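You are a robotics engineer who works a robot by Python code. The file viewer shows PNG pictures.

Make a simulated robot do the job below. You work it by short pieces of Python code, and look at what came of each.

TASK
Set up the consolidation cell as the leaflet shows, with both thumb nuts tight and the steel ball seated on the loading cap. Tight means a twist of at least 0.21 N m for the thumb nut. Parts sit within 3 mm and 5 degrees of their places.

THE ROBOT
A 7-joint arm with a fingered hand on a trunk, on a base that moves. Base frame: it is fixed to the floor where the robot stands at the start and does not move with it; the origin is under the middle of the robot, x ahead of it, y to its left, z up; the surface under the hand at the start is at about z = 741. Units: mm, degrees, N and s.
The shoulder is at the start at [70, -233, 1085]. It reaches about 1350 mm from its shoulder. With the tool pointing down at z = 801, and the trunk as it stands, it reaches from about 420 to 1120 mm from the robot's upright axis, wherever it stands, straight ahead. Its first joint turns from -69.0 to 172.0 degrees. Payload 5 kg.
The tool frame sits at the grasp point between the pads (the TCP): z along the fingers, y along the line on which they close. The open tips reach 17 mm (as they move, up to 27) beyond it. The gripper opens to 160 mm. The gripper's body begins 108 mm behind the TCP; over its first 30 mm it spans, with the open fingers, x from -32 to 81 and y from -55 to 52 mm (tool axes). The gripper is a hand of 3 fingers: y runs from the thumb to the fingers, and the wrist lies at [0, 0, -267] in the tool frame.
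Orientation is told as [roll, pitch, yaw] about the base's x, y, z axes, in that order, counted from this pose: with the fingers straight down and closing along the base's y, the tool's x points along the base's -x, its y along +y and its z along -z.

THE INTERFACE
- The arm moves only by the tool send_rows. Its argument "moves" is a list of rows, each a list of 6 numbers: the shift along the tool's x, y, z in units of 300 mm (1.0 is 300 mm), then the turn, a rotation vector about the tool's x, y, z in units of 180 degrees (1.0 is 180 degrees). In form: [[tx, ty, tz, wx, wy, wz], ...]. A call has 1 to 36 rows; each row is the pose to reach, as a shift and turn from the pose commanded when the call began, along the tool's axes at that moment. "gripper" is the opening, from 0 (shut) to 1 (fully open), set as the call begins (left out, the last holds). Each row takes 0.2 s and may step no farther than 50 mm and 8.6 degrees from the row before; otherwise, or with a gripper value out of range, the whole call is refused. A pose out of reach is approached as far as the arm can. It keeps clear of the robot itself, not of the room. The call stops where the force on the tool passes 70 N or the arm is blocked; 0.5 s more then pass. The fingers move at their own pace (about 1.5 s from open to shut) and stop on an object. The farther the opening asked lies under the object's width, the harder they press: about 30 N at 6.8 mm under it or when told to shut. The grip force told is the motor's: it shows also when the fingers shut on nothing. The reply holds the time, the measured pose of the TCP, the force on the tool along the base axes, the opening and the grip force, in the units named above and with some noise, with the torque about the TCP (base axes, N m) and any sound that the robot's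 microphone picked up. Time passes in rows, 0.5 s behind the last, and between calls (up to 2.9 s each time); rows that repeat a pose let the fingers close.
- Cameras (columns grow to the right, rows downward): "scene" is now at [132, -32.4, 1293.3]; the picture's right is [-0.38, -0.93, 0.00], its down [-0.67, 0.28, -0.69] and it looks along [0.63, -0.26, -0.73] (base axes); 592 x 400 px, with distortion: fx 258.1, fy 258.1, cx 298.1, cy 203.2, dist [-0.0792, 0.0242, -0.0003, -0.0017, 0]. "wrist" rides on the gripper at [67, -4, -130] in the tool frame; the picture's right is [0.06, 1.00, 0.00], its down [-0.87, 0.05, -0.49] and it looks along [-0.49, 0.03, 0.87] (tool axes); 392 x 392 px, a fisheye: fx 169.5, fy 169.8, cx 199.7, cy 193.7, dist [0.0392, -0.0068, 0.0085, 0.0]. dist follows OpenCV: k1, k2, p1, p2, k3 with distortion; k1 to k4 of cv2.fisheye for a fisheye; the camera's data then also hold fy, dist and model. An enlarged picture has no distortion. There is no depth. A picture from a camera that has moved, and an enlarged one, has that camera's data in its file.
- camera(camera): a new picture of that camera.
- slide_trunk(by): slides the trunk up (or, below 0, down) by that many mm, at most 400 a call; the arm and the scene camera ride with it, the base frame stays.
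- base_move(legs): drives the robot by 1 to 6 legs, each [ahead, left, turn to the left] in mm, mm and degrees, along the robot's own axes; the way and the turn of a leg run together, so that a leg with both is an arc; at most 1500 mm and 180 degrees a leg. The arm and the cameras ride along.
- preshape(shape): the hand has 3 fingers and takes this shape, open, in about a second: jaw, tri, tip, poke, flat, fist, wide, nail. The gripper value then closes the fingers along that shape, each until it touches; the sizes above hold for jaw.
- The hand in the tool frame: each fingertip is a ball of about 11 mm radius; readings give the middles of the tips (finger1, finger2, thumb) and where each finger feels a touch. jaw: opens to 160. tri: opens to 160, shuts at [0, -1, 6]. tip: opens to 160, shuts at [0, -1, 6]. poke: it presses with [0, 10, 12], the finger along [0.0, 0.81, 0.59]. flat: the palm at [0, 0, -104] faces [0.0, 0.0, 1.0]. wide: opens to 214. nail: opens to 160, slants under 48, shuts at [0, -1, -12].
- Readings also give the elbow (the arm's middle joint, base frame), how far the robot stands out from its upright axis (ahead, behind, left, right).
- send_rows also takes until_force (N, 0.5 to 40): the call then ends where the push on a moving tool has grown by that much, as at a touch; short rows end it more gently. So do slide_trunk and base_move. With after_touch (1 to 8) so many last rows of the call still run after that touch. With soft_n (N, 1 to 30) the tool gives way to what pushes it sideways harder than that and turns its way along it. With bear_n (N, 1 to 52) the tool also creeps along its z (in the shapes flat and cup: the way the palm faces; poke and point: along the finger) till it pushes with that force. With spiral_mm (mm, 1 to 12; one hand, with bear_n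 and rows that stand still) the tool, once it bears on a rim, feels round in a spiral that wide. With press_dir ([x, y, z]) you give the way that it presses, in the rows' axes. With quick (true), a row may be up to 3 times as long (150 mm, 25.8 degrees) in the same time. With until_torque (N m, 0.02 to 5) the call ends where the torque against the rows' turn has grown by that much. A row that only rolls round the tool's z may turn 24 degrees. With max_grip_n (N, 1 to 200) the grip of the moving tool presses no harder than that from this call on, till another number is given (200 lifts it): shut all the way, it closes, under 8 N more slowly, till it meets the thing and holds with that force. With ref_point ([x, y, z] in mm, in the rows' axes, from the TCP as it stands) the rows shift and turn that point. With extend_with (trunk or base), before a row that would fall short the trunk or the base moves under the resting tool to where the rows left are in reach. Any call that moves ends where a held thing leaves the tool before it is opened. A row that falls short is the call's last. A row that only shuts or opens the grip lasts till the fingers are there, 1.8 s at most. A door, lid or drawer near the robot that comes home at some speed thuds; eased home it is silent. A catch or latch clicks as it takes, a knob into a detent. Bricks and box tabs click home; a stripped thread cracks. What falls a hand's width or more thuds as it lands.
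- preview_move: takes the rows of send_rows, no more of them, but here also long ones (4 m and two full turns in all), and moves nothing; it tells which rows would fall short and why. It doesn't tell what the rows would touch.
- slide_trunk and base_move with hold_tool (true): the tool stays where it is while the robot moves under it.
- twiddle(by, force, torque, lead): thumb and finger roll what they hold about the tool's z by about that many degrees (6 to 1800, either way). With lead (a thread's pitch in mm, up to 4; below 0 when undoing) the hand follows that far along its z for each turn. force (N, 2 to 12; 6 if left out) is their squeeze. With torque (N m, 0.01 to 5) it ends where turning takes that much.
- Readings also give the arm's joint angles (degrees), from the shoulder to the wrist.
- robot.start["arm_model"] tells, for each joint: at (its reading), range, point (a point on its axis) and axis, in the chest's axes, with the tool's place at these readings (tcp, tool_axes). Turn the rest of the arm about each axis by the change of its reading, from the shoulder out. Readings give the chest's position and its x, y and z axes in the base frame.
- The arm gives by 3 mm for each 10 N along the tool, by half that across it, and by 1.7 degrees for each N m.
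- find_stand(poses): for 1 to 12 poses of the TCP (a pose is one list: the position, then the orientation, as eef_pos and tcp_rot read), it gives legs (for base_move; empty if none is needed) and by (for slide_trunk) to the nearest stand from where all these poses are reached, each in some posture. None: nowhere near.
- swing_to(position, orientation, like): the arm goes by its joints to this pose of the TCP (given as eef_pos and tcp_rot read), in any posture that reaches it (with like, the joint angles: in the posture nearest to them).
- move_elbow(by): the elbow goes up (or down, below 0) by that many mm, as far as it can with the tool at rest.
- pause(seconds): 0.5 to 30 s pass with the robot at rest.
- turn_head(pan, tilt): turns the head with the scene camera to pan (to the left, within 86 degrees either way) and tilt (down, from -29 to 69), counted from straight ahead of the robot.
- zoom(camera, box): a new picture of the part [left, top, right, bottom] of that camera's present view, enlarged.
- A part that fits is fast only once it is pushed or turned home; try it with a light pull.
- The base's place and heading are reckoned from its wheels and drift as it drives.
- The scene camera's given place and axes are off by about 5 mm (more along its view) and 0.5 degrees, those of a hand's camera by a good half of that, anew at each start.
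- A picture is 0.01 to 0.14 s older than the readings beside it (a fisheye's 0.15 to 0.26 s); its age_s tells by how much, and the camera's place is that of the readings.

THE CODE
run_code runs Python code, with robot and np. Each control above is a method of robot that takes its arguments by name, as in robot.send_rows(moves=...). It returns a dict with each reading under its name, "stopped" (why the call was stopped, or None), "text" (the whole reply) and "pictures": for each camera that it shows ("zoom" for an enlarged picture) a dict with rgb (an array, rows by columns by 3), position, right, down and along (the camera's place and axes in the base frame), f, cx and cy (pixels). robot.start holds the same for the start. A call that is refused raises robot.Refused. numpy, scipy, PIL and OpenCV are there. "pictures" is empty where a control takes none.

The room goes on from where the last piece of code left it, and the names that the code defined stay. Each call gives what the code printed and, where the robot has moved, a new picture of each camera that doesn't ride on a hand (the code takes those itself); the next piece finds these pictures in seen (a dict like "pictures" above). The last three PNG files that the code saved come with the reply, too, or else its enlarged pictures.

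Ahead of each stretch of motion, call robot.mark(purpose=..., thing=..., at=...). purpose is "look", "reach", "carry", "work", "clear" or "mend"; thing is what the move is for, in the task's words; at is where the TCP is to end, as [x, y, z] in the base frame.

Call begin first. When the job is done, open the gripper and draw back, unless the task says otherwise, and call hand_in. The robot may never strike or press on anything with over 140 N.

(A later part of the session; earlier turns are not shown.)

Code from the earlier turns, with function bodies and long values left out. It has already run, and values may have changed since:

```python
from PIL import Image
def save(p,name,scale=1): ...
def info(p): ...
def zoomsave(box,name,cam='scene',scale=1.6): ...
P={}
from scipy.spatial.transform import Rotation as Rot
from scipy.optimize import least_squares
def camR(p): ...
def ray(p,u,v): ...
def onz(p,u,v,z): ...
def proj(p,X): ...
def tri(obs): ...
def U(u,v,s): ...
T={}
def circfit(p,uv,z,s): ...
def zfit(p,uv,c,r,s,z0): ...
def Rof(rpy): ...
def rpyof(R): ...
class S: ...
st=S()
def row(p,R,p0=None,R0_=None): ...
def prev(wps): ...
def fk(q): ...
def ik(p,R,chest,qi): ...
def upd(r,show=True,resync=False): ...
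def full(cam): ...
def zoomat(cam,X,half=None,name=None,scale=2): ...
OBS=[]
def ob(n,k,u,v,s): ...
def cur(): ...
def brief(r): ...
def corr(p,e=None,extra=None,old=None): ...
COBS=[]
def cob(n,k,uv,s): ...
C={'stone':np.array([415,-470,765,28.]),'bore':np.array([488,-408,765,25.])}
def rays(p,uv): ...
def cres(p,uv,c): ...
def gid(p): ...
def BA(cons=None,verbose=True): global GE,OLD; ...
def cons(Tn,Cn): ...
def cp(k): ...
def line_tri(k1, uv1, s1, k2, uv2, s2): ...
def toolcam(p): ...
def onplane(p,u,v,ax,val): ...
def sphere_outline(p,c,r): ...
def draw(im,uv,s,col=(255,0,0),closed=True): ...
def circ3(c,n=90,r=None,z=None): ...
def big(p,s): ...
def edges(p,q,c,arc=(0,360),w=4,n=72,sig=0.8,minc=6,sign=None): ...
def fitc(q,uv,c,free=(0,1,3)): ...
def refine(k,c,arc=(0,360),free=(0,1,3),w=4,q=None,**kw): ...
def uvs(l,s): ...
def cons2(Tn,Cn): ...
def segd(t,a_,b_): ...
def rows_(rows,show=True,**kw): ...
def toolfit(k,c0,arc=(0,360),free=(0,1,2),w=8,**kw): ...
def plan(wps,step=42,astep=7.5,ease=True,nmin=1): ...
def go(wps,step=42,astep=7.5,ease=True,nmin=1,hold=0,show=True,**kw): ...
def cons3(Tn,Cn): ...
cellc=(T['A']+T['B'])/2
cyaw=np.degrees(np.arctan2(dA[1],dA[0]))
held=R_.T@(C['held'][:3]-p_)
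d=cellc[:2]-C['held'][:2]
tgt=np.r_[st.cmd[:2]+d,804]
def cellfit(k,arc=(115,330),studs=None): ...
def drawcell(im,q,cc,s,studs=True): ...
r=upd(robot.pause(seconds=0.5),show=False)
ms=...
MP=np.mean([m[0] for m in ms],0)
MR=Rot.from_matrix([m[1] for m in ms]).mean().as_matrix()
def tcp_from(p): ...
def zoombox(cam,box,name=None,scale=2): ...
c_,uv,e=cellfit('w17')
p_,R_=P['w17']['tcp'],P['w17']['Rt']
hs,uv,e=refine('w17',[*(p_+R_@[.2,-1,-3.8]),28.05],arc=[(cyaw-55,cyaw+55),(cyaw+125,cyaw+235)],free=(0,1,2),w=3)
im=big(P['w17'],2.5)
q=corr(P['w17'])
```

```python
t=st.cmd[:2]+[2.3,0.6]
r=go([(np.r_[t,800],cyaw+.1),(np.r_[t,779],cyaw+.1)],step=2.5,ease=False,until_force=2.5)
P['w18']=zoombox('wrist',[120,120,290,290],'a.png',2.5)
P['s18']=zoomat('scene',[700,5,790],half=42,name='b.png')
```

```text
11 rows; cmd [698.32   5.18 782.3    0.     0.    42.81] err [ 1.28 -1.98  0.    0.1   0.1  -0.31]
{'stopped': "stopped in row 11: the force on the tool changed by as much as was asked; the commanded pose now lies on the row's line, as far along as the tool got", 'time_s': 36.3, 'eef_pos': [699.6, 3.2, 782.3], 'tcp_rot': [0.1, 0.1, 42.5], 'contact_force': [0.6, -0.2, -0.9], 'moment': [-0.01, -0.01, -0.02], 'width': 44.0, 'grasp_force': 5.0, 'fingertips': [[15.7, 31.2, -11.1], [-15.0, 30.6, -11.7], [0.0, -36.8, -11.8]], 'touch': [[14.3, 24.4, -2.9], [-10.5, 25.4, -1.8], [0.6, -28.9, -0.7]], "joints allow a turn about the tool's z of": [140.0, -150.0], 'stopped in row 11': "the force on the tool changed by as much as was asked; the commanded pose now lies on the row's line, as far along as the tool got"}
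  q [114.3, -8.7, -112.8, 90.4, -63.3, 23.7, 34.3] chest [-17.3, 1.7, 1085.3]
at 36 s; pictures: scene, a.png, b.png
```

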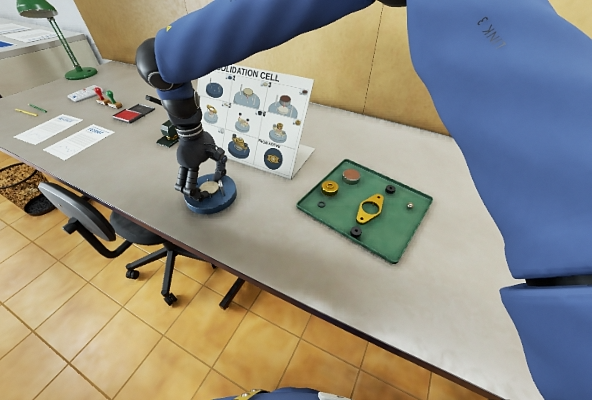

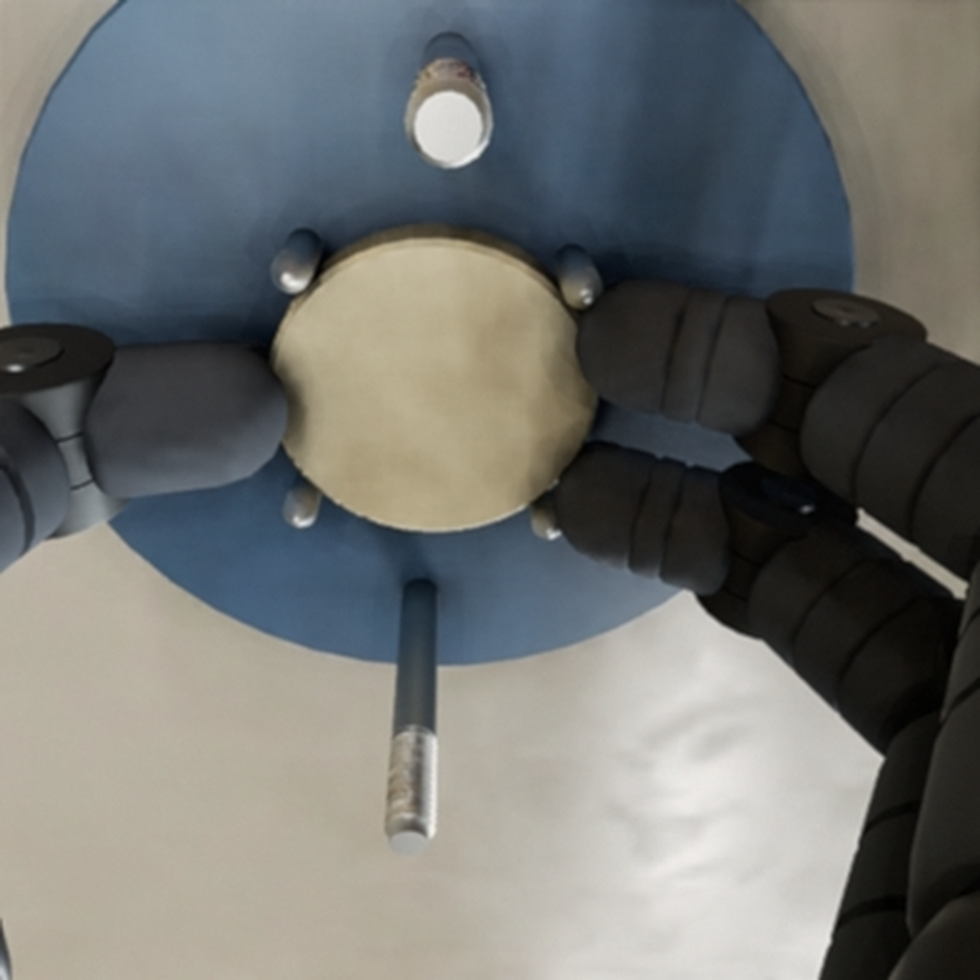

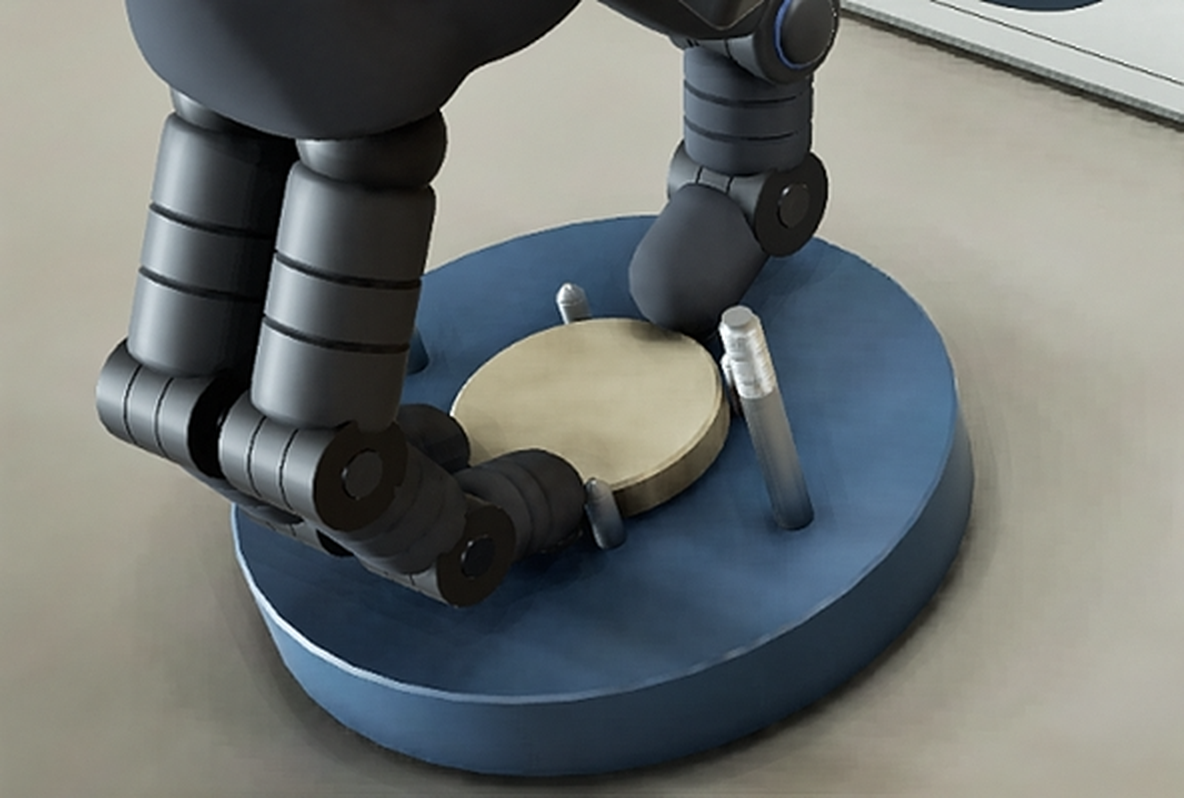

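```python
q=cp('s_t1')
FLOOR=753.2
def fit_cyl(k,top,bot,s,z0):
    q=cp(k)
    def f(x): return np.r_[cres(q,uvs(top,s),[x[0],x[1],x[2],x[3]]),cres(q,uvs(bot,s),[x[0],x[1],FLOOR,x[3]])]
    X=onz(q,*uvs(top,s).mean(0),z0); r=least_squares(f,[X[0],X[1],z0,26]); return r.x,np.abs(r.fun).max()
C['ring'],e=fit_cyl('s_t1',[(567,228),(590,182),(680,155),(765,175),(817,247),(790,297),(715,319),(620,299)],[(575,328),(630,367),(690,379),(760,366),(798,333)],2,772); print('ring',C['ring'],e)
C['capc'],e=fit_cyl('s_t1',[(271,398),(295,348),(380,322),(465,343),(504,408),(475,460),(395,482),(305,459)],[(272,490),(320,536),(385,553),(450,538),(487,503)],2,775); print('cap',C['capc'],e,T['cap'])
TR=[onz(q,*U(*a_,2),767) for a_ in [(20,555),(580,35),(650,25),(1184,265)]]; print(np.array(TR))
def lined(p,a_,b_):
    d=(b_-a_)[:2]/np.linalg.norm((b_-a_)[:2]); v=(p[:2]-a_[:2]); return abs(d[0]*v[1]-d[1]*v[0])
for n in('ring','capc'): print(n,lined(C[n],TR[0],TR[1]),lined(C[n],TR[2],TR[3]))
s1=corr({**P['s1'],'cam':'scene'})
LF=dict(BR=onz(s1,291,178,752),foot=onz(s1,315,149,752),BL=onz(s1,189,151,752)); print(LF)
w1=corr({**P['w1'],'cam':'wrist'})
print('TL',tri([(s1,198,59),(w1,*U(607,773,2.5))]))
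```

```text
ring [ 623.98 -425.51  771.1    28.24] 1.387348066005945
cap [ 595.64 -336.09  773.67   25.13] 1.9763914902551698 [ 592.7  -334.51  781.79]
[[ 585.61 -247.92  767.  ]
 [ 703.71 -439.08  767.  ]
 [ 701.38 -456.87  767.  ]
 [ 580.38 -527.67  767.  ]]
ring 60.6946215764661 66.15342277347395
capc 37.80860607766694 157.64590288957316
{'BR': array([ 693.  , -247.56,  752.  ]), 'foot': array([ 814.16, -382.68,  752.  ]), 'BL': array([965.1 ,  51.48, 752.  ])}
TL (array([1057.26,  -61.47, 1028.03]), [2.5008169225575108, 2.500816922557382])
at 36 s; pictures: none, as the robot has not moved
```

```python
robot.mark(purpose='clear',thing='porous stone',at=[698,5,852])
c=st.cmd.copy()
rows=[row(c[:3]+[0,0,dz],Rof(c[3:]),c[:3],Rof(c[3:])) for dz in (1,4,10,22)]
r=rows_(rows,gripper=62/160,show=False); st.cmd[2]+=22; print(r['stopped'],r['width'],r['contact_force'])
P['s19']=zoomat('scene',[700,5,790],half=42,name='b.png')
robot.mark(purpose='reach',thing='sample ring',at=[624,-425,760])
r=go([([698,5,850],cyaw),([660,-35,872],45),([550,-200,868],55),([572,-360,840],66),([624,-425.5,797],70)],step=42)
r=upd(robot.pause(seconds=0.5),show=False)
P['w20']=zoombox('wrist',[130,105,270,245],'a.png',2.5)
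```

```text
None 61.6 [0.2, -0.5, 0.1]
15 rows; cmd [ 624.  -425.5  797.     0.     0.    70. ] err [-2.4  0.1  2.1  0.2  0.1 -0.1]
{'stopped': None, 'time_s': 43.4, 'eef_pos': [621.6, -425.4, 799.1], 'tcp_rot': [0.2, 0.1, 69.9], 'contact_force': [0.3, -0.1, -0.6], 'moment': [-0.03, 0.0, 0.02], 'width': 61.7, 'grasp_force': 0.0, 'fingertips': [[15.0, 42.6, -0.7], [-14.4, 41.6, -1.2], [0.2, -43.4, -3.1]], "joints allow a turn about the tool's z of": [190.0, -160.0]}
  q [120.5, 26.9, -126.5, 104.9, -62.6, 20.4, -18.9] chest [-19.9, -1.4, 1085.2]
at 44 s; pictures: scene, b.png, a.png
```

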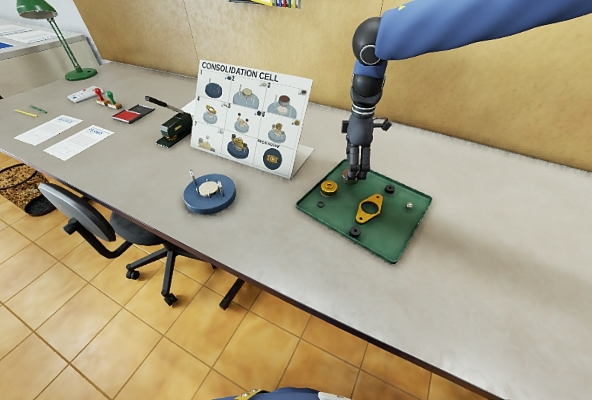

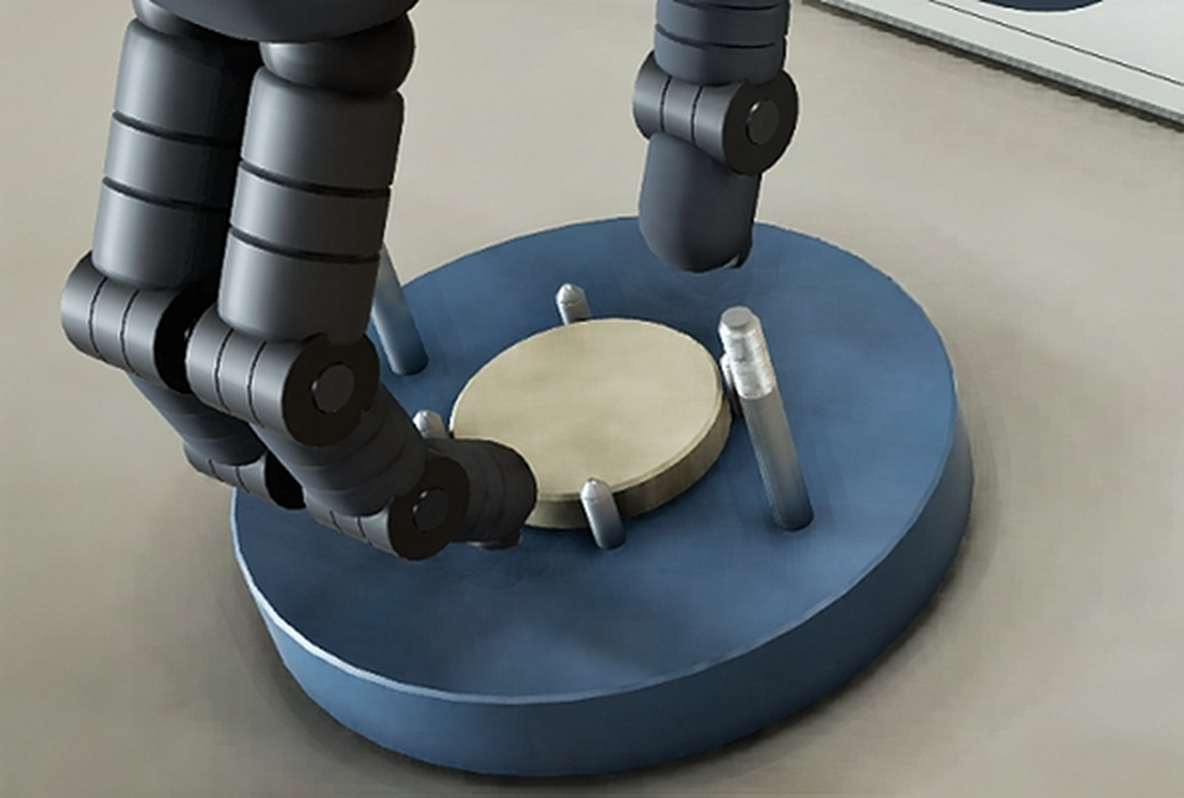

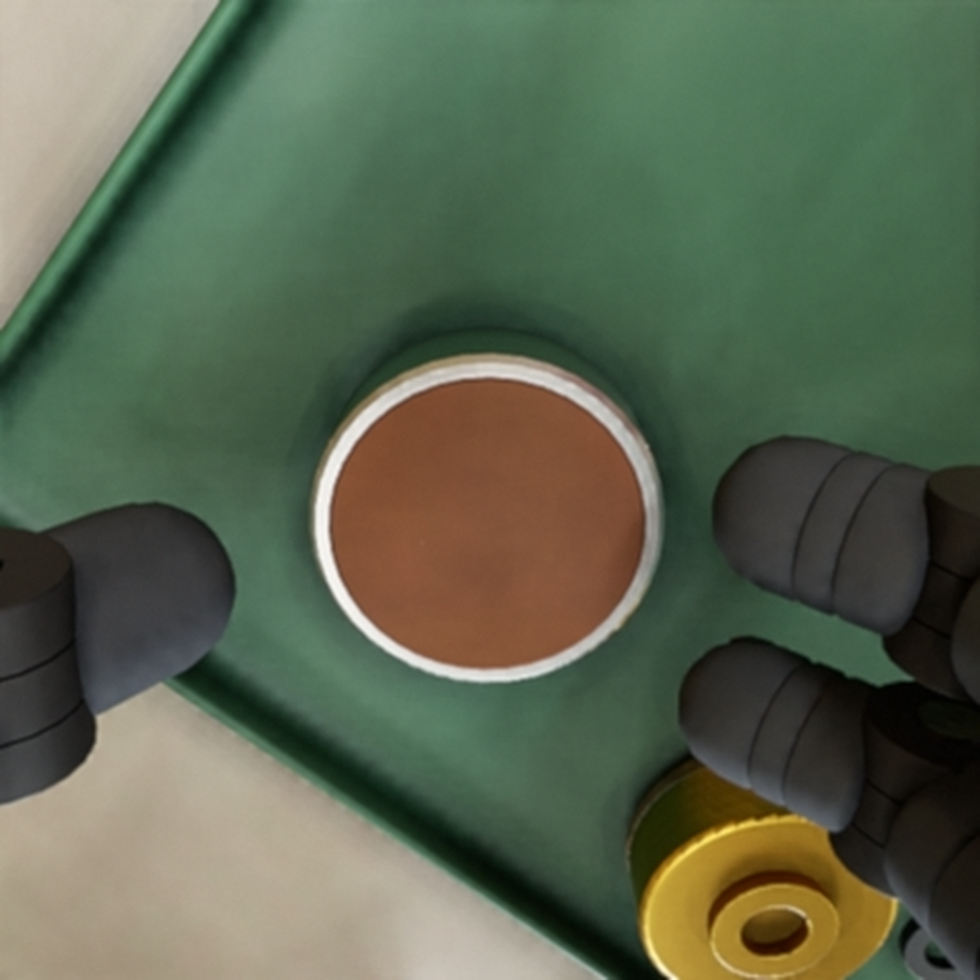

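```python
q=corr(P['w20']); c0,_=fitc(q,uvs([(331,522),(488,378),(644,522),(488,669)],2.5),[624,-425,772,25]); cw,uvw,e=refine('w20',c0,w=2,sign=1); print(cw,len(uvw),e.std())
q=cp('s_t1'); c0,_=fitc(q,uvs([(581,225),(680,160),(805,245),(710,305)],2),[624,-425,772,25]); cs_,uvs_,e=refine('s_t1',c0,w=2,sign=1,q=q); print(cs_,len(uvs_),e.std())
rr=least_squares(lambda x:np.r_[cres(corr(P['w20']),uvw,x),cres(cp('s_t1'),uvs_,x)],cw); C['soil']=rr.x; print(rr.x,rr.fun.std())
cw=fitc(corr(P['w20']),uvw,rr.x,(0,1))[0]; print(cw)
p_,R_=P['w20']['tcp'],P['w20']['Rt']; print(p_,R_.T@(cw[:3]-p_))
COBS.append(('soil','w20',uvw)); COBS.append(('soil','s_t1',uvs_)); ob('cap','w20',774,928,2.5)
```

```text
[ 622.87 -423.21  772.     25.41] 72 0.05743225384629302
[ 624.23 -425.84  772.     25.12] 72 0.11789179488548937
[ 622.46 -424.21  774.05   25.04] 0.41035634592822257
[ 622.62 -424.09  774.05   25.04]
[ 624.54 -425.66  799.22] [-0.9   2.33 25.16]
at 44 s; pictures: none, as the robot has not moved
```

```python
d=R_@np.array([-0.9,1.4,0]); t=st.cmd[:2]+d[:2]
r=go([(np.r_[t,783],70)],step=12,gripper=56/160,show=False)
r=go([(np.r_[t,759.5],70)],step=5,ease=False,until_force=3)
P['w21']=zoombox('wrist',[130,130,270,270],'a.png',2.5)
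print(P['w21']['tcp'])
```

```text
5 rows; cmd [ 623.   -424.17  760.41    0.      0.     70.  ] err [ 1.7  -0.13 -0.01 -0.1   0.2  -0.1 ]
{'stopped': "stopped in row 5: the force on the tool changed by as much as was asked; the commanded pose now lies on the row's line, as far along as the tool got", 'time_s': 46.6, 'eef_pos': [624.7, -424.3, 760.4], 'tcp_rot': [-0.1, 0.2, 69.9], 'contact_force': [0.6, 0.1, 0.9], 'moment': [0.01, -0.01, 0.0], 'width': 56.1, 'grasp_force': 0.1, 'fingertips': [[14.8, 38.3, -6.5], [-14.9, 38.8, -6.2], [0.0, -40.8, -7.3]], 'touch': [None, None, [-2.3, -38.4, 7.3]], "joints allow a turn about the tool's z of": [190.0, -160.0], 'stopped in row 5': "the force on the tool changed by as much as was asked; the commanded pose now lies on the row's line, as far along as the tool got"}
  q [116.1, 27.7, -124.4, 104.6, -63.7, 16.6, -19.3] chest [-18.6, 0.1, 1084.8]
[ 625.2  -423.64  761.06]
at 47 s; pictures: scene, a.png
```

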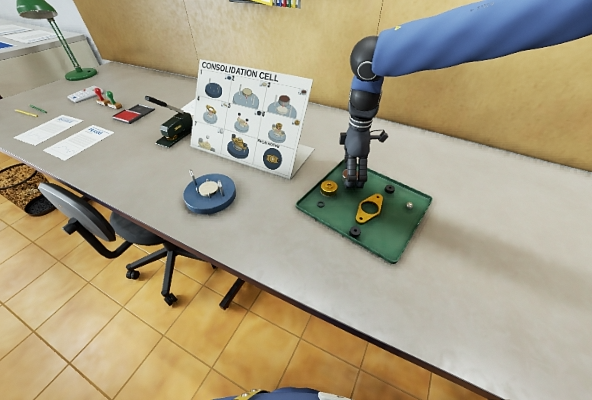

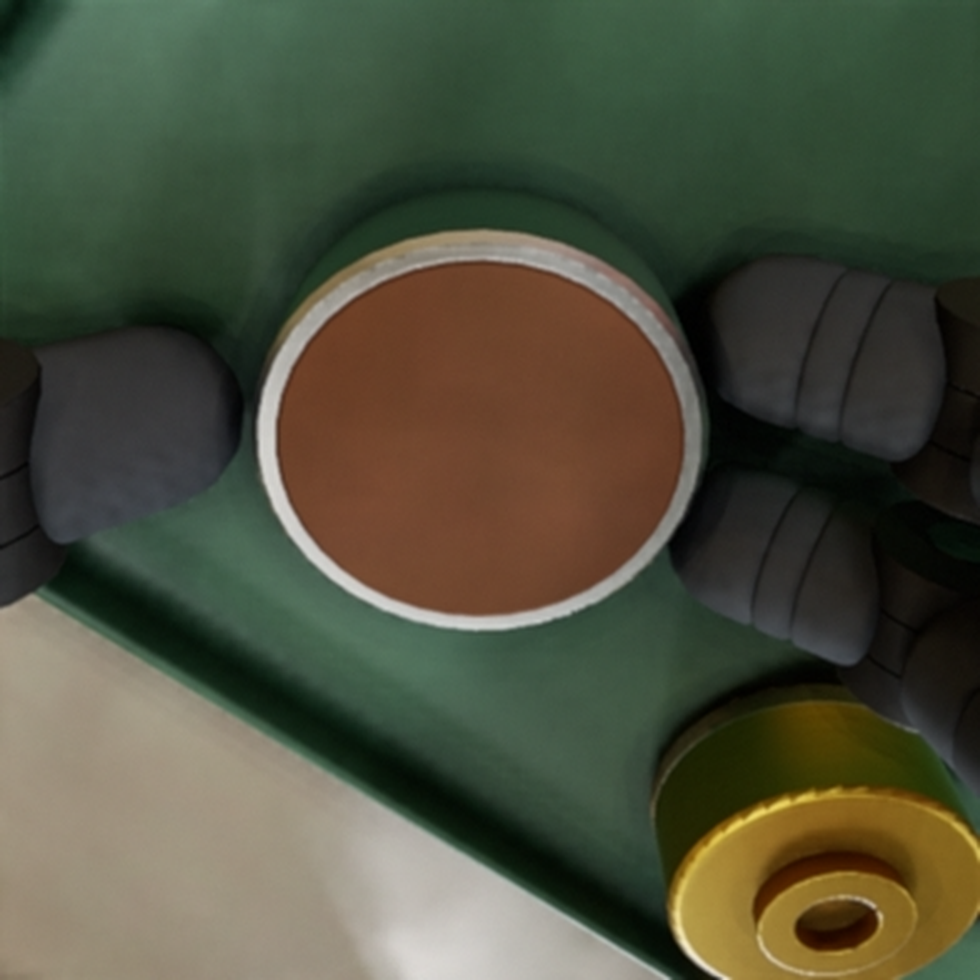

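```python
r=go([(st.cmd[:3],70)],ease=False,gripper=0.0,max_grip_n=10)
if r['grasp_force']>4 and r['width']>40:
    robot.mark(purpose='carry',thing='sample ring',at=[700,3,794])
    r=go([(st.cmd[:3]+[0,0,24],70)],step=9)
P['w22']=zoombox('wrist',[130,130,270,270],'a.png',2.5)
print(toolfit('w22',[0,-1,-13,25.04],w=4,sign=1)[0])
```

```text
1 rows; cmd [ 623.   -424.17  760.41    0.      0.     70.  ] err [ 1.8  -0.23  0.09 -0.1   0.   -0.2 ]
{'stopped': None, 'time_s': 47.8, 'eef_pos': [624.8, -424.4, 760.5], 'tcp_rot': [-0.1, 0.0, 69.8], 'contact_force': [0.5, -0.4, -0.1], 'mean force': [0.27, -0.07, 0.3], 'moment': [-0.02, -0.06, 0.01], 'width': 49.8, 'grasp_force': 9.9, 'fingertips': [[15.1, 33.9, -10.7], [-14.9, 34.1, -11.4], [0.3, -36.5, -9.0]], 'touch': [[12.4, 26.5, -9.7], [-10.8, 25.9, -10.9], [0.8, -26.7, -8.6]], "joints allow a turn about the tool's z of": [190.0, -160.0]}
  q [116.1, 27.7, -124.5, 104.6, -63.7, 16.6, -19.3] chest [-18.6, 0.1, 1084.9]
4 rows; cmd [ 623.   -424.17  784.41    0.      0.     70.  ] err [-0.2  -1.23  0.79  0.    0.   -0.2 ]
{'stopped': None, 'time_s': 49.4, 'eef_pos': [622.8, -425.4, 785.2], 'tcp_rot': [0.0, 0.0, 69.8], 'contact_force': [1.0, 0.5, -1.3], 'moment': [0.0, 0.0, 0.01], 'width': 47.4, 'grasp_force': 9.7, 'fingertips': [[15.1, 33.9, -10.7], [-14.9, 34.1, -11.4], [-0.5, -36.6, -10.1]], 'touch': [[11.0, 25.6, -10.2], [-10.6, 25.9, -10.5], [1.2, -27.1, -9.4]], "joints allow a turn about the tool's z of": [190.0, -160.0]}
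  q [117.7, 28.0, -123.6, 104.7, -65.1, 18.2, -19.6] chest [-18.6, 0.1, 1084.8]
[  0.62   0.1  -13.95  25.04]
at 49 s; pictures: scene, a.png
```

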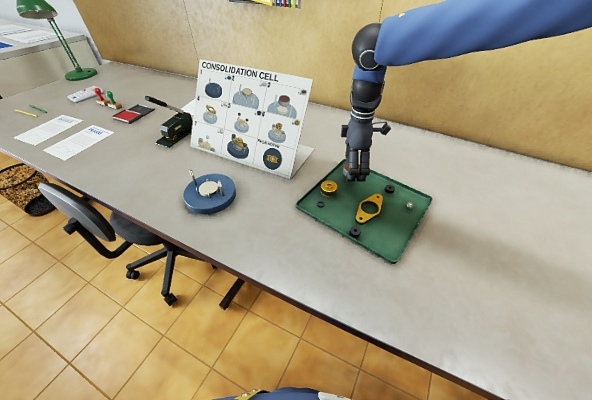

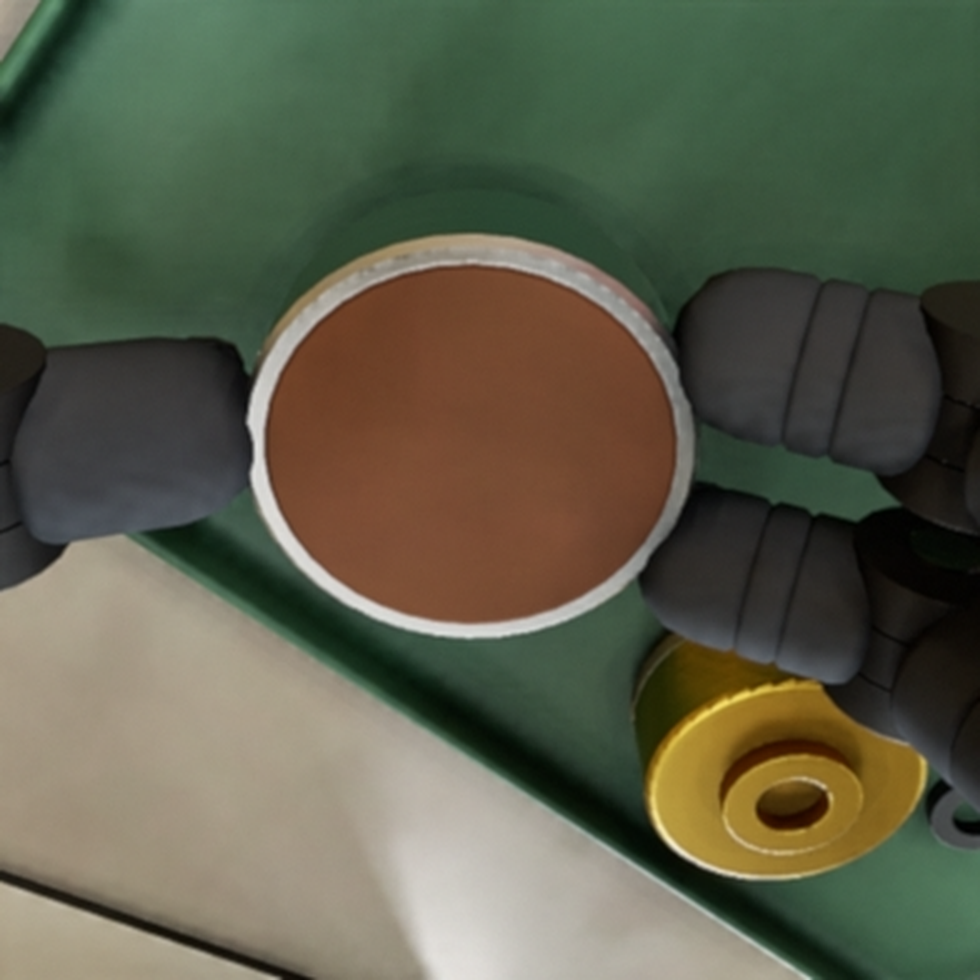

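```python
r=go([([606,-392,822],67),([558,-200,865],55),([668,-28,872],45),([699.8,4.6,848],cyaw+.2),([699.8,4.6,807],cyaw+.2)],step=38)
r=upd(robot.pause(seconds=0.5),show=False)
P['w23']=zoombox('wrist',[120,100,290,270])
P['s23']=zoomat('scene',[700,5,800],half=42,name='b.png')
def pins_fit(k,uvtips,s):
    q=corr(P[k]); return [onz(q,*U(*a_,s),793.5) for a_ in uvtips]
c_,uv,e=cellfit('w23'); print('base',c_,len(uv),e.std())
p_,R_=P['w23']['tcp'],P['w23']['Rt']; print('tcp',p_)
hs,uv,e=refine('w23',[*(p_+R_@[.6,0,-14]),25.04],free=(0,1,2),w=3,sign=1); print('ring',hs,len(uv),e.std(),R_.T@(hs[:3]-p_))
im=big(P['w23'],2.5); q=corr(P['w23'])
draw(im,proj(q,circ3(c_)),2.5); draw(im,proj(q,circ3(hs)),2.5); drawcell(im,q,c_,2.5); Image.fromarray(im).save('a.png')
```

```text
16 rows; cmd [699.8    4.6  807.     0.     0.    42.91] err [ 2.6  -0.8   0.8   0.    0.2  -0.11]
{'stopped': None, 'time_s': 53.6, 'eef_pos': [702.4, 3.8, 807.8], 'tcp_rot': [0.0, 0.2, 42.8], 'contact_force': [0.5, -0.3, -1.4], 'moment': [-0.02, 0.01, 0.04], 'width': 48.0, 'grasp_force': 10.5, 'fingertips': [[15.3, 34.4, -11.6], [-14.9, 34.1, -11.4], [0.3, -35.8, -10.5]], 'touch': [[12.1, 25.4, -12.1], [-10.6, 25.6, -12.6], [1.4, -27.1, -11.8]], "joints allow a turn about the tool's z of": [140.0, -170.0]}
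  q [113.8, -7.9, -109.3, 89.3, -67.8, 23.6, 31.9] chest [-18.0, 2.1, 1086.3]
base [700.87   1.43 777.13  74.82] 31 0.45120292235895143
tcp [702.75   2.25 807.77]
ring [702.1    2.48 821.72  25.04] 72 0.20001385409881509 [  0.35   0.61 -13.95]
at 54 s; pictures: scene, b.png, a.png
```

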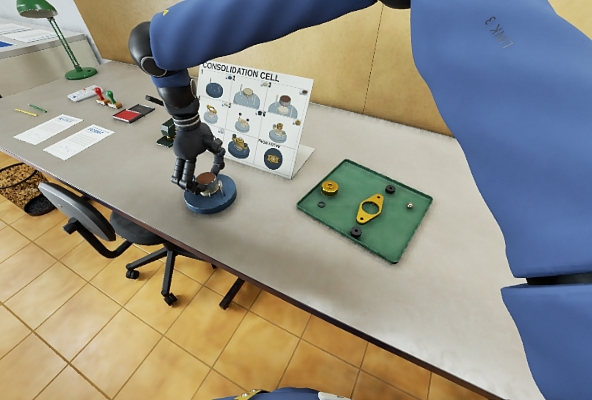

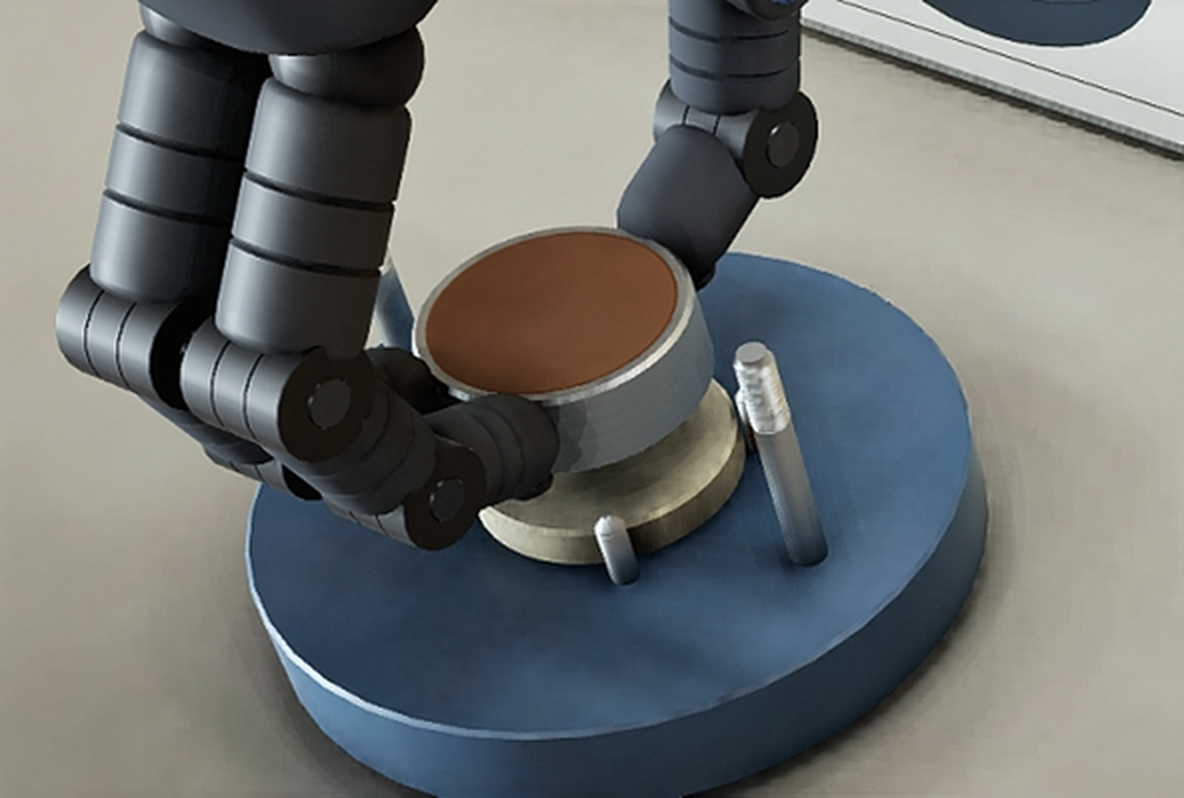

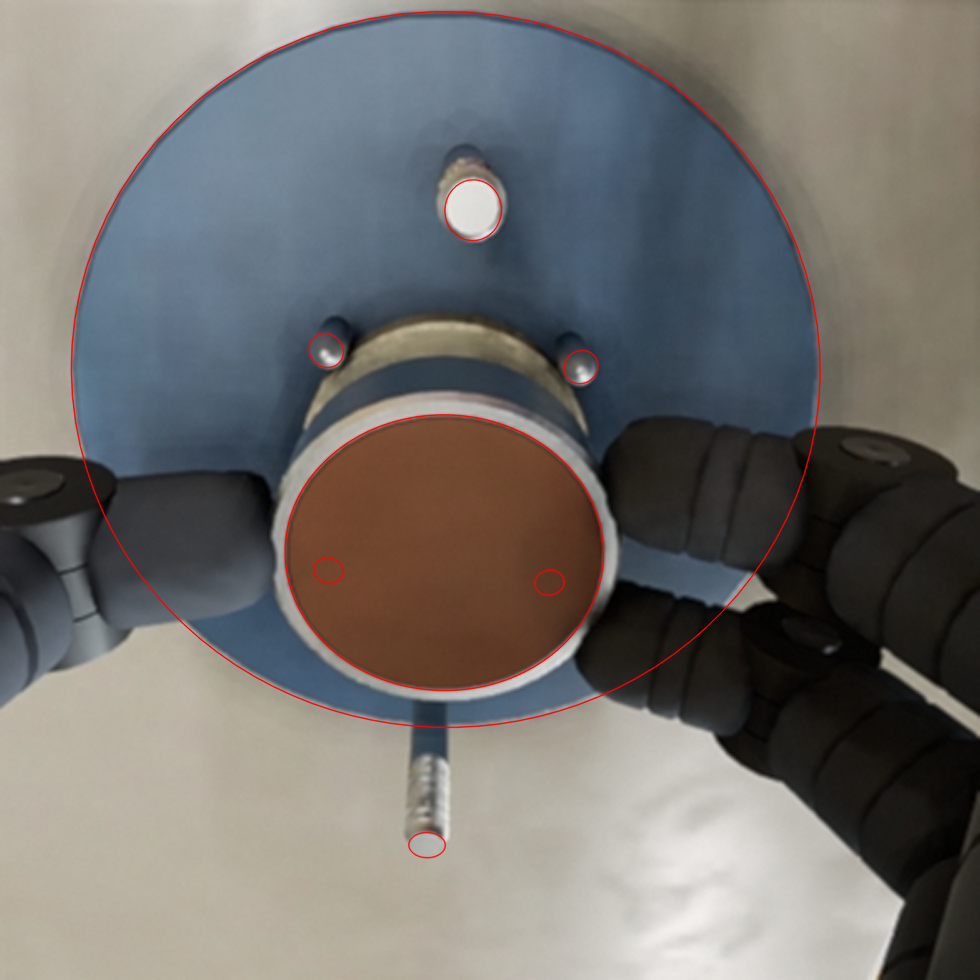

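```python
def scene_shift(k,pts):
    """shift of the scene picture's estimate against known points"""
    q=corr(P[k]); return np.mean([onz(q,*U(u,v,2),T[n][2])-T[n] for n,(u,v) in pts.items()],0)
sh=scene_shift('s23',{'B':(753,352),'p3b':(624,574)})
cs_,uv,e=refine('s23',hs,free=(0,1),w=4,sign=1); print('scene: ring',cs_[:3]-sh,'cell',cellc,sh,len(uv),e.std())
d=c_[:2]-hs[:2]; t=st.cmd[:2]+d
r=go([(np.r_[t,802.5],cyaw+.2),(np.r_[t,790],cyaw+.2)],step=2.5,ease=False,until_force=4)
P['w24']=zoombox('wrist',[120,120,290,290],'a.png',2.5)
P['s24']=zoomat('scene',[700,5,795],half=42,name='b.png')
```

```text
scene: ring [702.99   3.5  821.72] cell [700.45   2.1  833.25] [ 0.12 -0.12  0.  ] 61 0.309726745506418
7 rows; cmd [698.56   3.55 791.6    0.     0.    42.91] err [ 1.44 -2.75 -0.    0.1   0.2  -0.11]
{'stopped': "stopped in row 7: the force on the tool changed by as much as was asked; the commanded pose now lies on the row's line, as far along as the tool got", 'time_s': 56.2, 'eef_pos': [700.0, 0.8, 791.6], 'tcp_rot': [0.1, 0.2, 42.8], 'contact_force': [1.5, 0.4, 0.4], 'moment': [0.02, 0.0, 0.01], 'width': 48.0, 'grasp_force': 10.5, 'fingertips': [[15.3, 34.4, -11.6], [-15.3, 33.6, -11.6], [0.3, -35.8, -10.5]], 'touch': [[11.8, 25.5, -11.4], [-11.4, 25.8, -11.5], [0.9, -27.4, -11.4]], "joints allow a turn about the tool's z of": [140.0, -170.0], 'stopped in row 7': "the force on the tool changed by as much as was asked; the commanded pose now lies on the row's line, as far along as the tool got"}
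  q [112.6, -7.8, -109.8, 89.7, -67.3, 22.4, 32.1] chest [-18.0, 2.1, 1086.3]
at 56 s; pictures: scene, a.png, b.png
```

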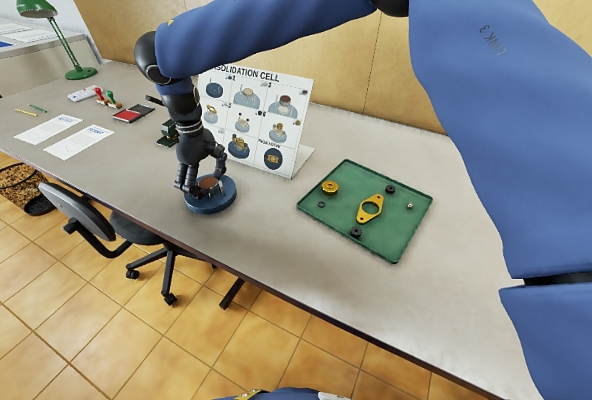

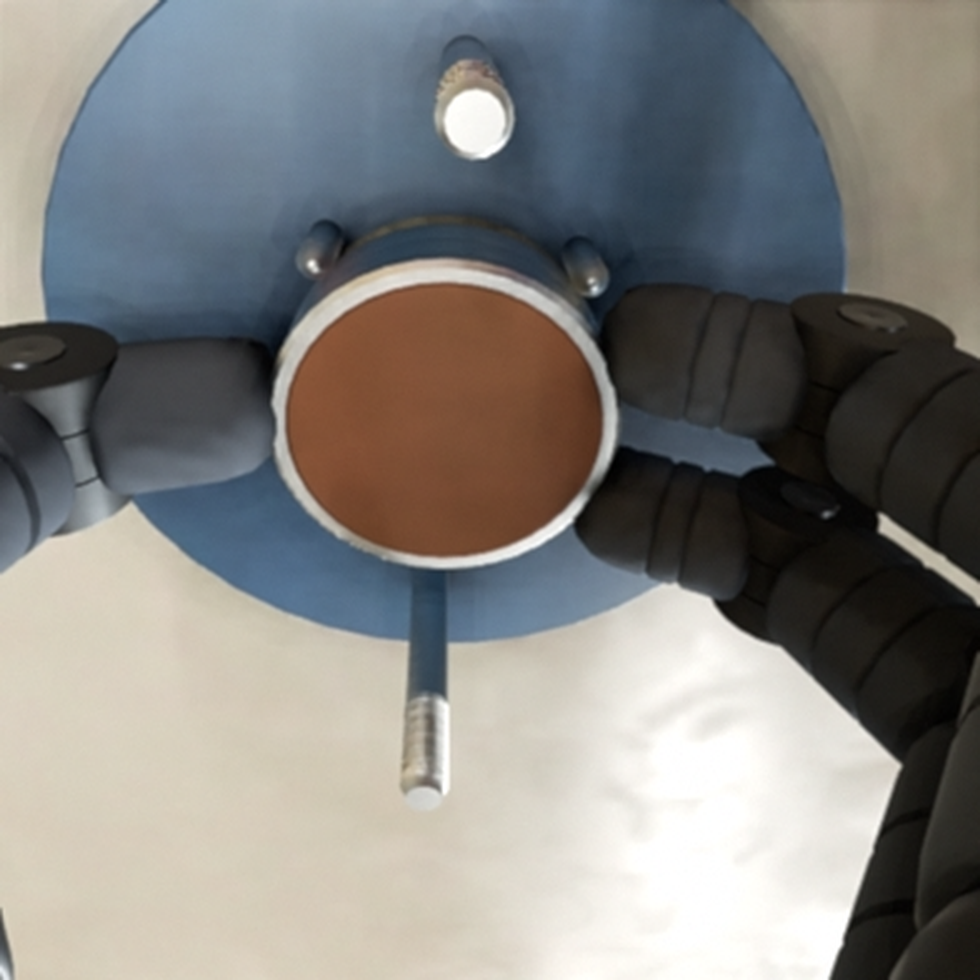

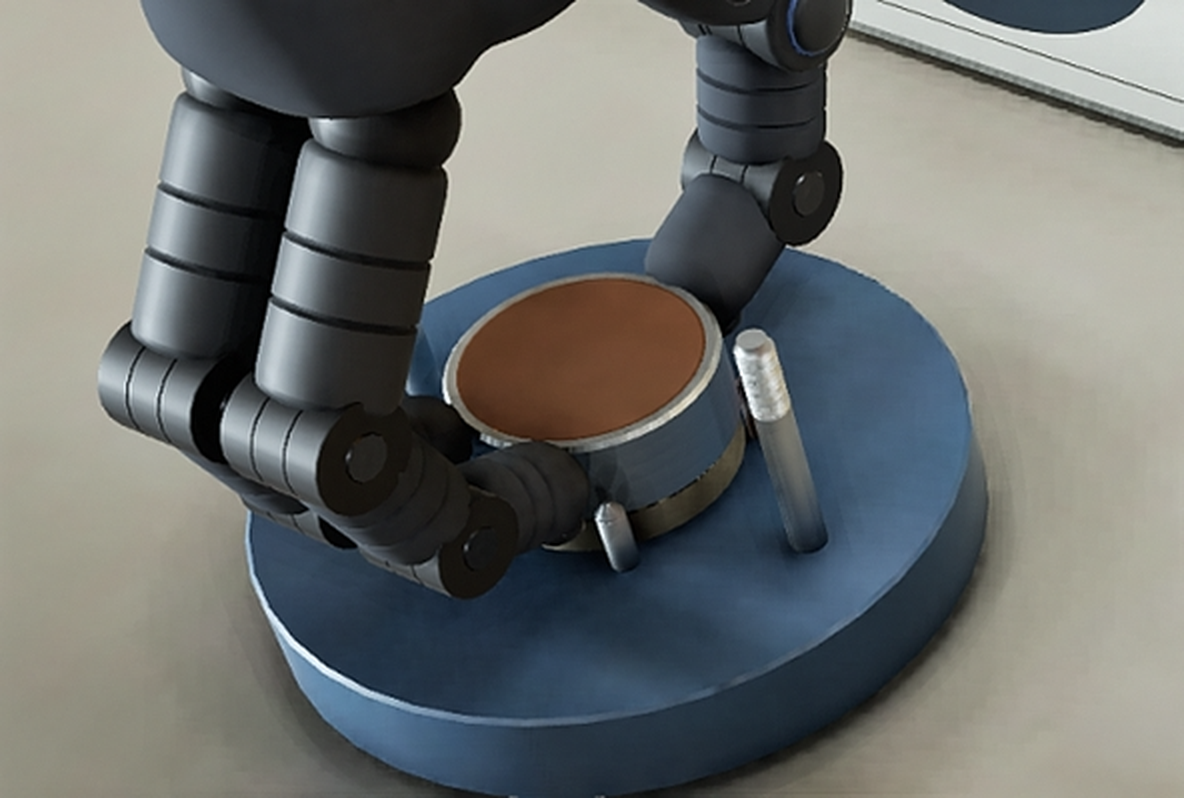

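```python
def release(w,dzs=(1,4,10,22),thing=''):
    c=st.cmd.copy()
    robot.mark(purpose='clear',thing=thing,at=[c[0],c[1],c[2]+dzs[-1]])
    rows=[row(c[:3]+[0,0,dz],Rof(c[3:]),c[:3],Rof(c[3:])) for dz in dzs]
    r=rows_(rows,gripper=w/160,show=False); print(r['stopped'],r['width'],r['contact_force'])
    if r['stopped']: raise RuntimeError(r['stopped'])
    st.cmd[2]+=dzs[-1]; return r
release(64,(0,2,8,22,45),'sample ring')
P['s25']=zoomat('scene',[700,5,795],half=42,name='b.png')
pc=C['bore'][:2].copy(); dh=T['h2']-T['h1']; pyaw=np.degrees(np.arctan2(dh[1],dh[0])); print(pyaw)
robot.mark(purpose='reach',thing='clamp plate',at=[pc[0],pc[1],762])
r=go([([690,-5,862],46),([640,-60,872],58),([540,-230,855],90),([492,-385,815],117),([pc[0],pc[1],792],pyaw)],step=42,gripper=61/160)
r=upd(robot.pause(seconds=0.5),show=False)
P['w26']=zoombox('wrist',[115,100,285,270],'a.png',2.5)
```

```text
None 63.3 [0.2, -0.1, -0.2]
121.49948092594194
14 rows; cmd [ 485.39 -411.92  792.      0.      0.    121.5 ] err [ 0.41 -0.68  0.7   0.1  -0.3  -0.2 ]
{'stopped': None, 'time_s': 62.3, 'eef_pos': [485.8, -412.6, 792.7], 'tcp_rot': [0.1, -0.3, 121.3], 'contact_force': [0.1, -0.4, 0.4], 'moment': [-0.03, -0.01, -0.01], 'width': 61.1, 'grasp_force': 0.1, 'fingertips': [[15.0, 40.2, -2.2], [-15.8, 40.9, -1.6], [0.2, -41.7, -3.3]], "joints allow a turn about the tool's z of": [230.0, -110.0]}
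  q [123.6, 36.4, -125.7, 124.0, -63.7, 14.2, -62.1] chest [-19.9, -0.9, 1085.9]
at 63 s; pictures: scene, b.png, a.png
```

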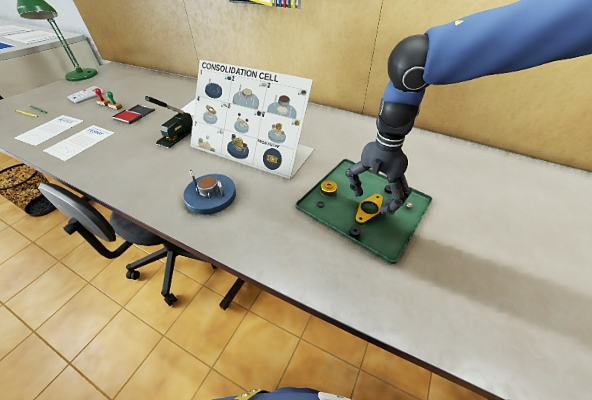

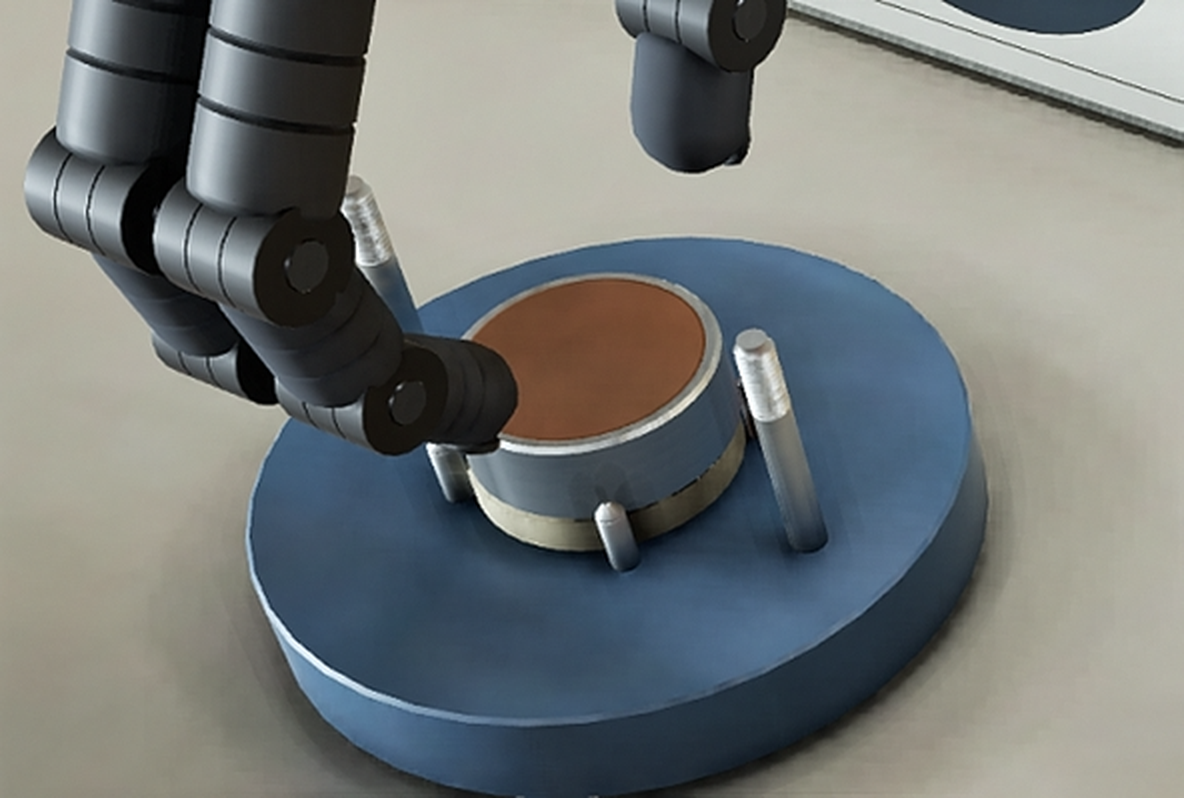

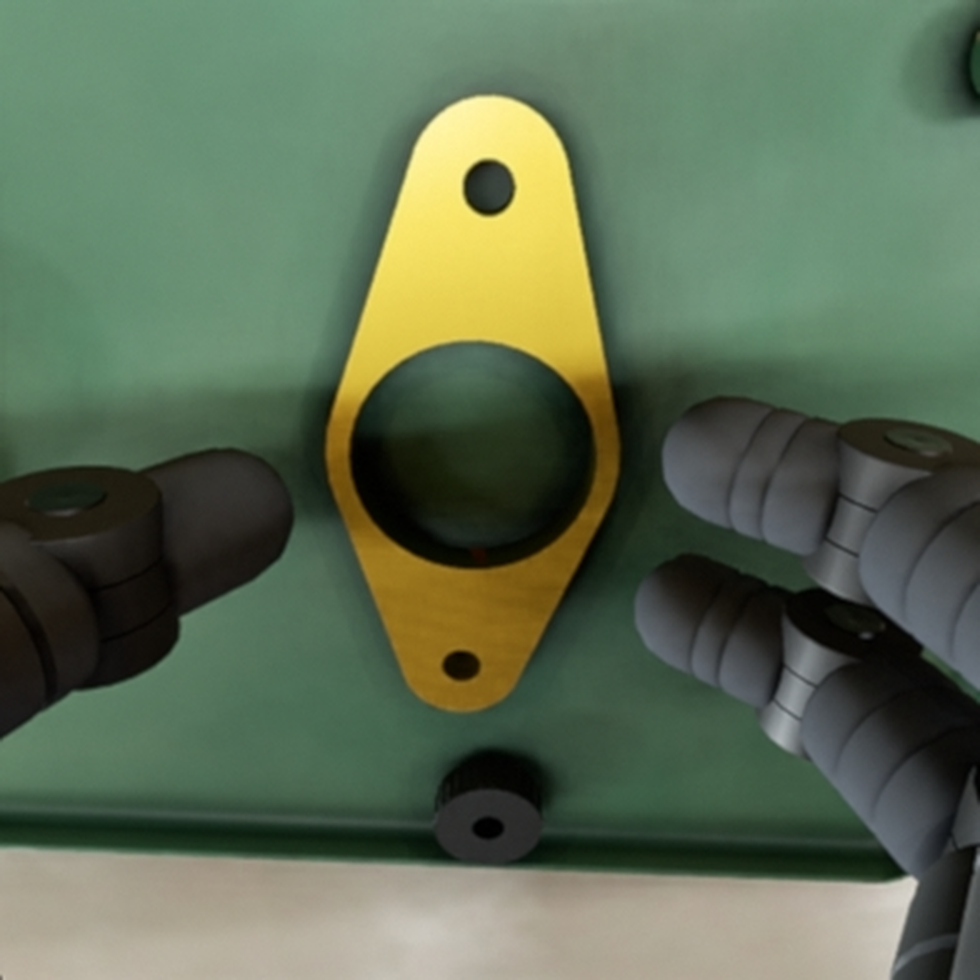

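```python
q=corr(P['w26']); p_,R_=P['w26']['tcp'],P['w26']['Rt']
cb,uv,e=refine('w26',C['bore'],w=6,sign=1,free=(0,1,3)); print('bore',cb,len(uv),e.std(),R_.T@(cb[:3]-p_)); COBS.append(('bore','w26',uv))
H={}
for n,a_ in(('h1',(489,187)),('h2',(461,665))):
    X=onz(q,*U(*a_,2.5),763.9); c_,uv,e=refine('w26',[*X,4.6],w=2,sign=1); H[n]=c_; print(n,c_,len(uv),e.std(),R_.T@(c_[:3]-p_))
    OBS.append((n,'w26',*proj(q,c_[:3])[0]))
ob('n2','w26',488,827,2.5)
print(np.linalg.norm(H['h1'][:2]-H['h2'][:2]))
for a_ in [(326,450),(620,465),(345,385),(607,385),(345,520),(600,530),(412,155),(570,165)]: print(a_,R_.T@(onz(q,*U(*a_,2.5),763.9)-cb[:3]))
```

```text
bore [ 484.97 -408.69  763.87   25.21] 72 0.09348092733720251 [-1.06 -0.77 29.02]
h1 [ 512.01 -452.96  763.9     4.48] 72 0.04005384546608684 [50.81 -0.85 28.81]
h2 [ 457.81 -364.29  763.9     4.37] 72 0.028368990496230616 [-53.11  -0.66  29.19]
103.92916790583449
(326, 450) [  1.   -29.82  -0.03]
(620, 465) [ 1.47 30.18 -0.03]
(345, 385) [ 14.9  -25.67  -0.08]
(607, 385) [18.14 25.2  -0.09]
(345, 520) [-14.84 -26.34   0.03]
(600, 530) [-13.84  28.1    0.02]
(412, 155) [ 56.13 -13.4   -0.23]
(570, 165) [56.32 13.57 -0.23]
at 63 s; pictures: none, as the robot has not moved
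```

```python
d=R_@np.array([-1.1,-1.3,0]); t=st.cmd[:2]+d[:2]
r=go([(np.r_[t,778],pyaw)],step=10,show=False)
r=go([(np.r_[t,760.5],pyaw)],step=4,ease=False,until_force=14)
P['w27']=zoombox('wrist',[115,110,285,280],'a.png',2.5)
print(toolfit('w27',[0,0,0,25.25],w=8,sign=1)[0])
```

```text
5 rows; cmd [ 485.93 -410.31  760.5     0.      0.    121.5 ] err [ 0.37 -1.99  4.1   0.   -0.3  -0.3 ]
{'stopped': None, 'time_s': 65.0, 'eef_pos': [486.3, -412.3, 764.6], 'tcp_rot': [0.0, -0.3, 121.2], 'contact_force': [-0.2, -1.6, 7.1], 'moment': [0.06, -0.02, 0.02], 'width': 60.9, 'grasp_force': 0.1, 'fingertips': [[15.0, 40.2, -2.2], [-15.3, 40.9, -1.6], [0.2, -42.0, -4.0]], 'touch': [None, [-12.8, 39.1, 10.2], [2.0, -42.8, 9.9]], "joints allow a turn about the tool's z of": [230.0, -110.0]}
  q [120.9, 36.2, -126.2, 123.7, -62.8, 11.4, -62.1] chest [-20.3, -0.6, 1086.1]
[-0.41  0.54  0.81 25.25]
at 65 s; pictures: scene, a.png
```

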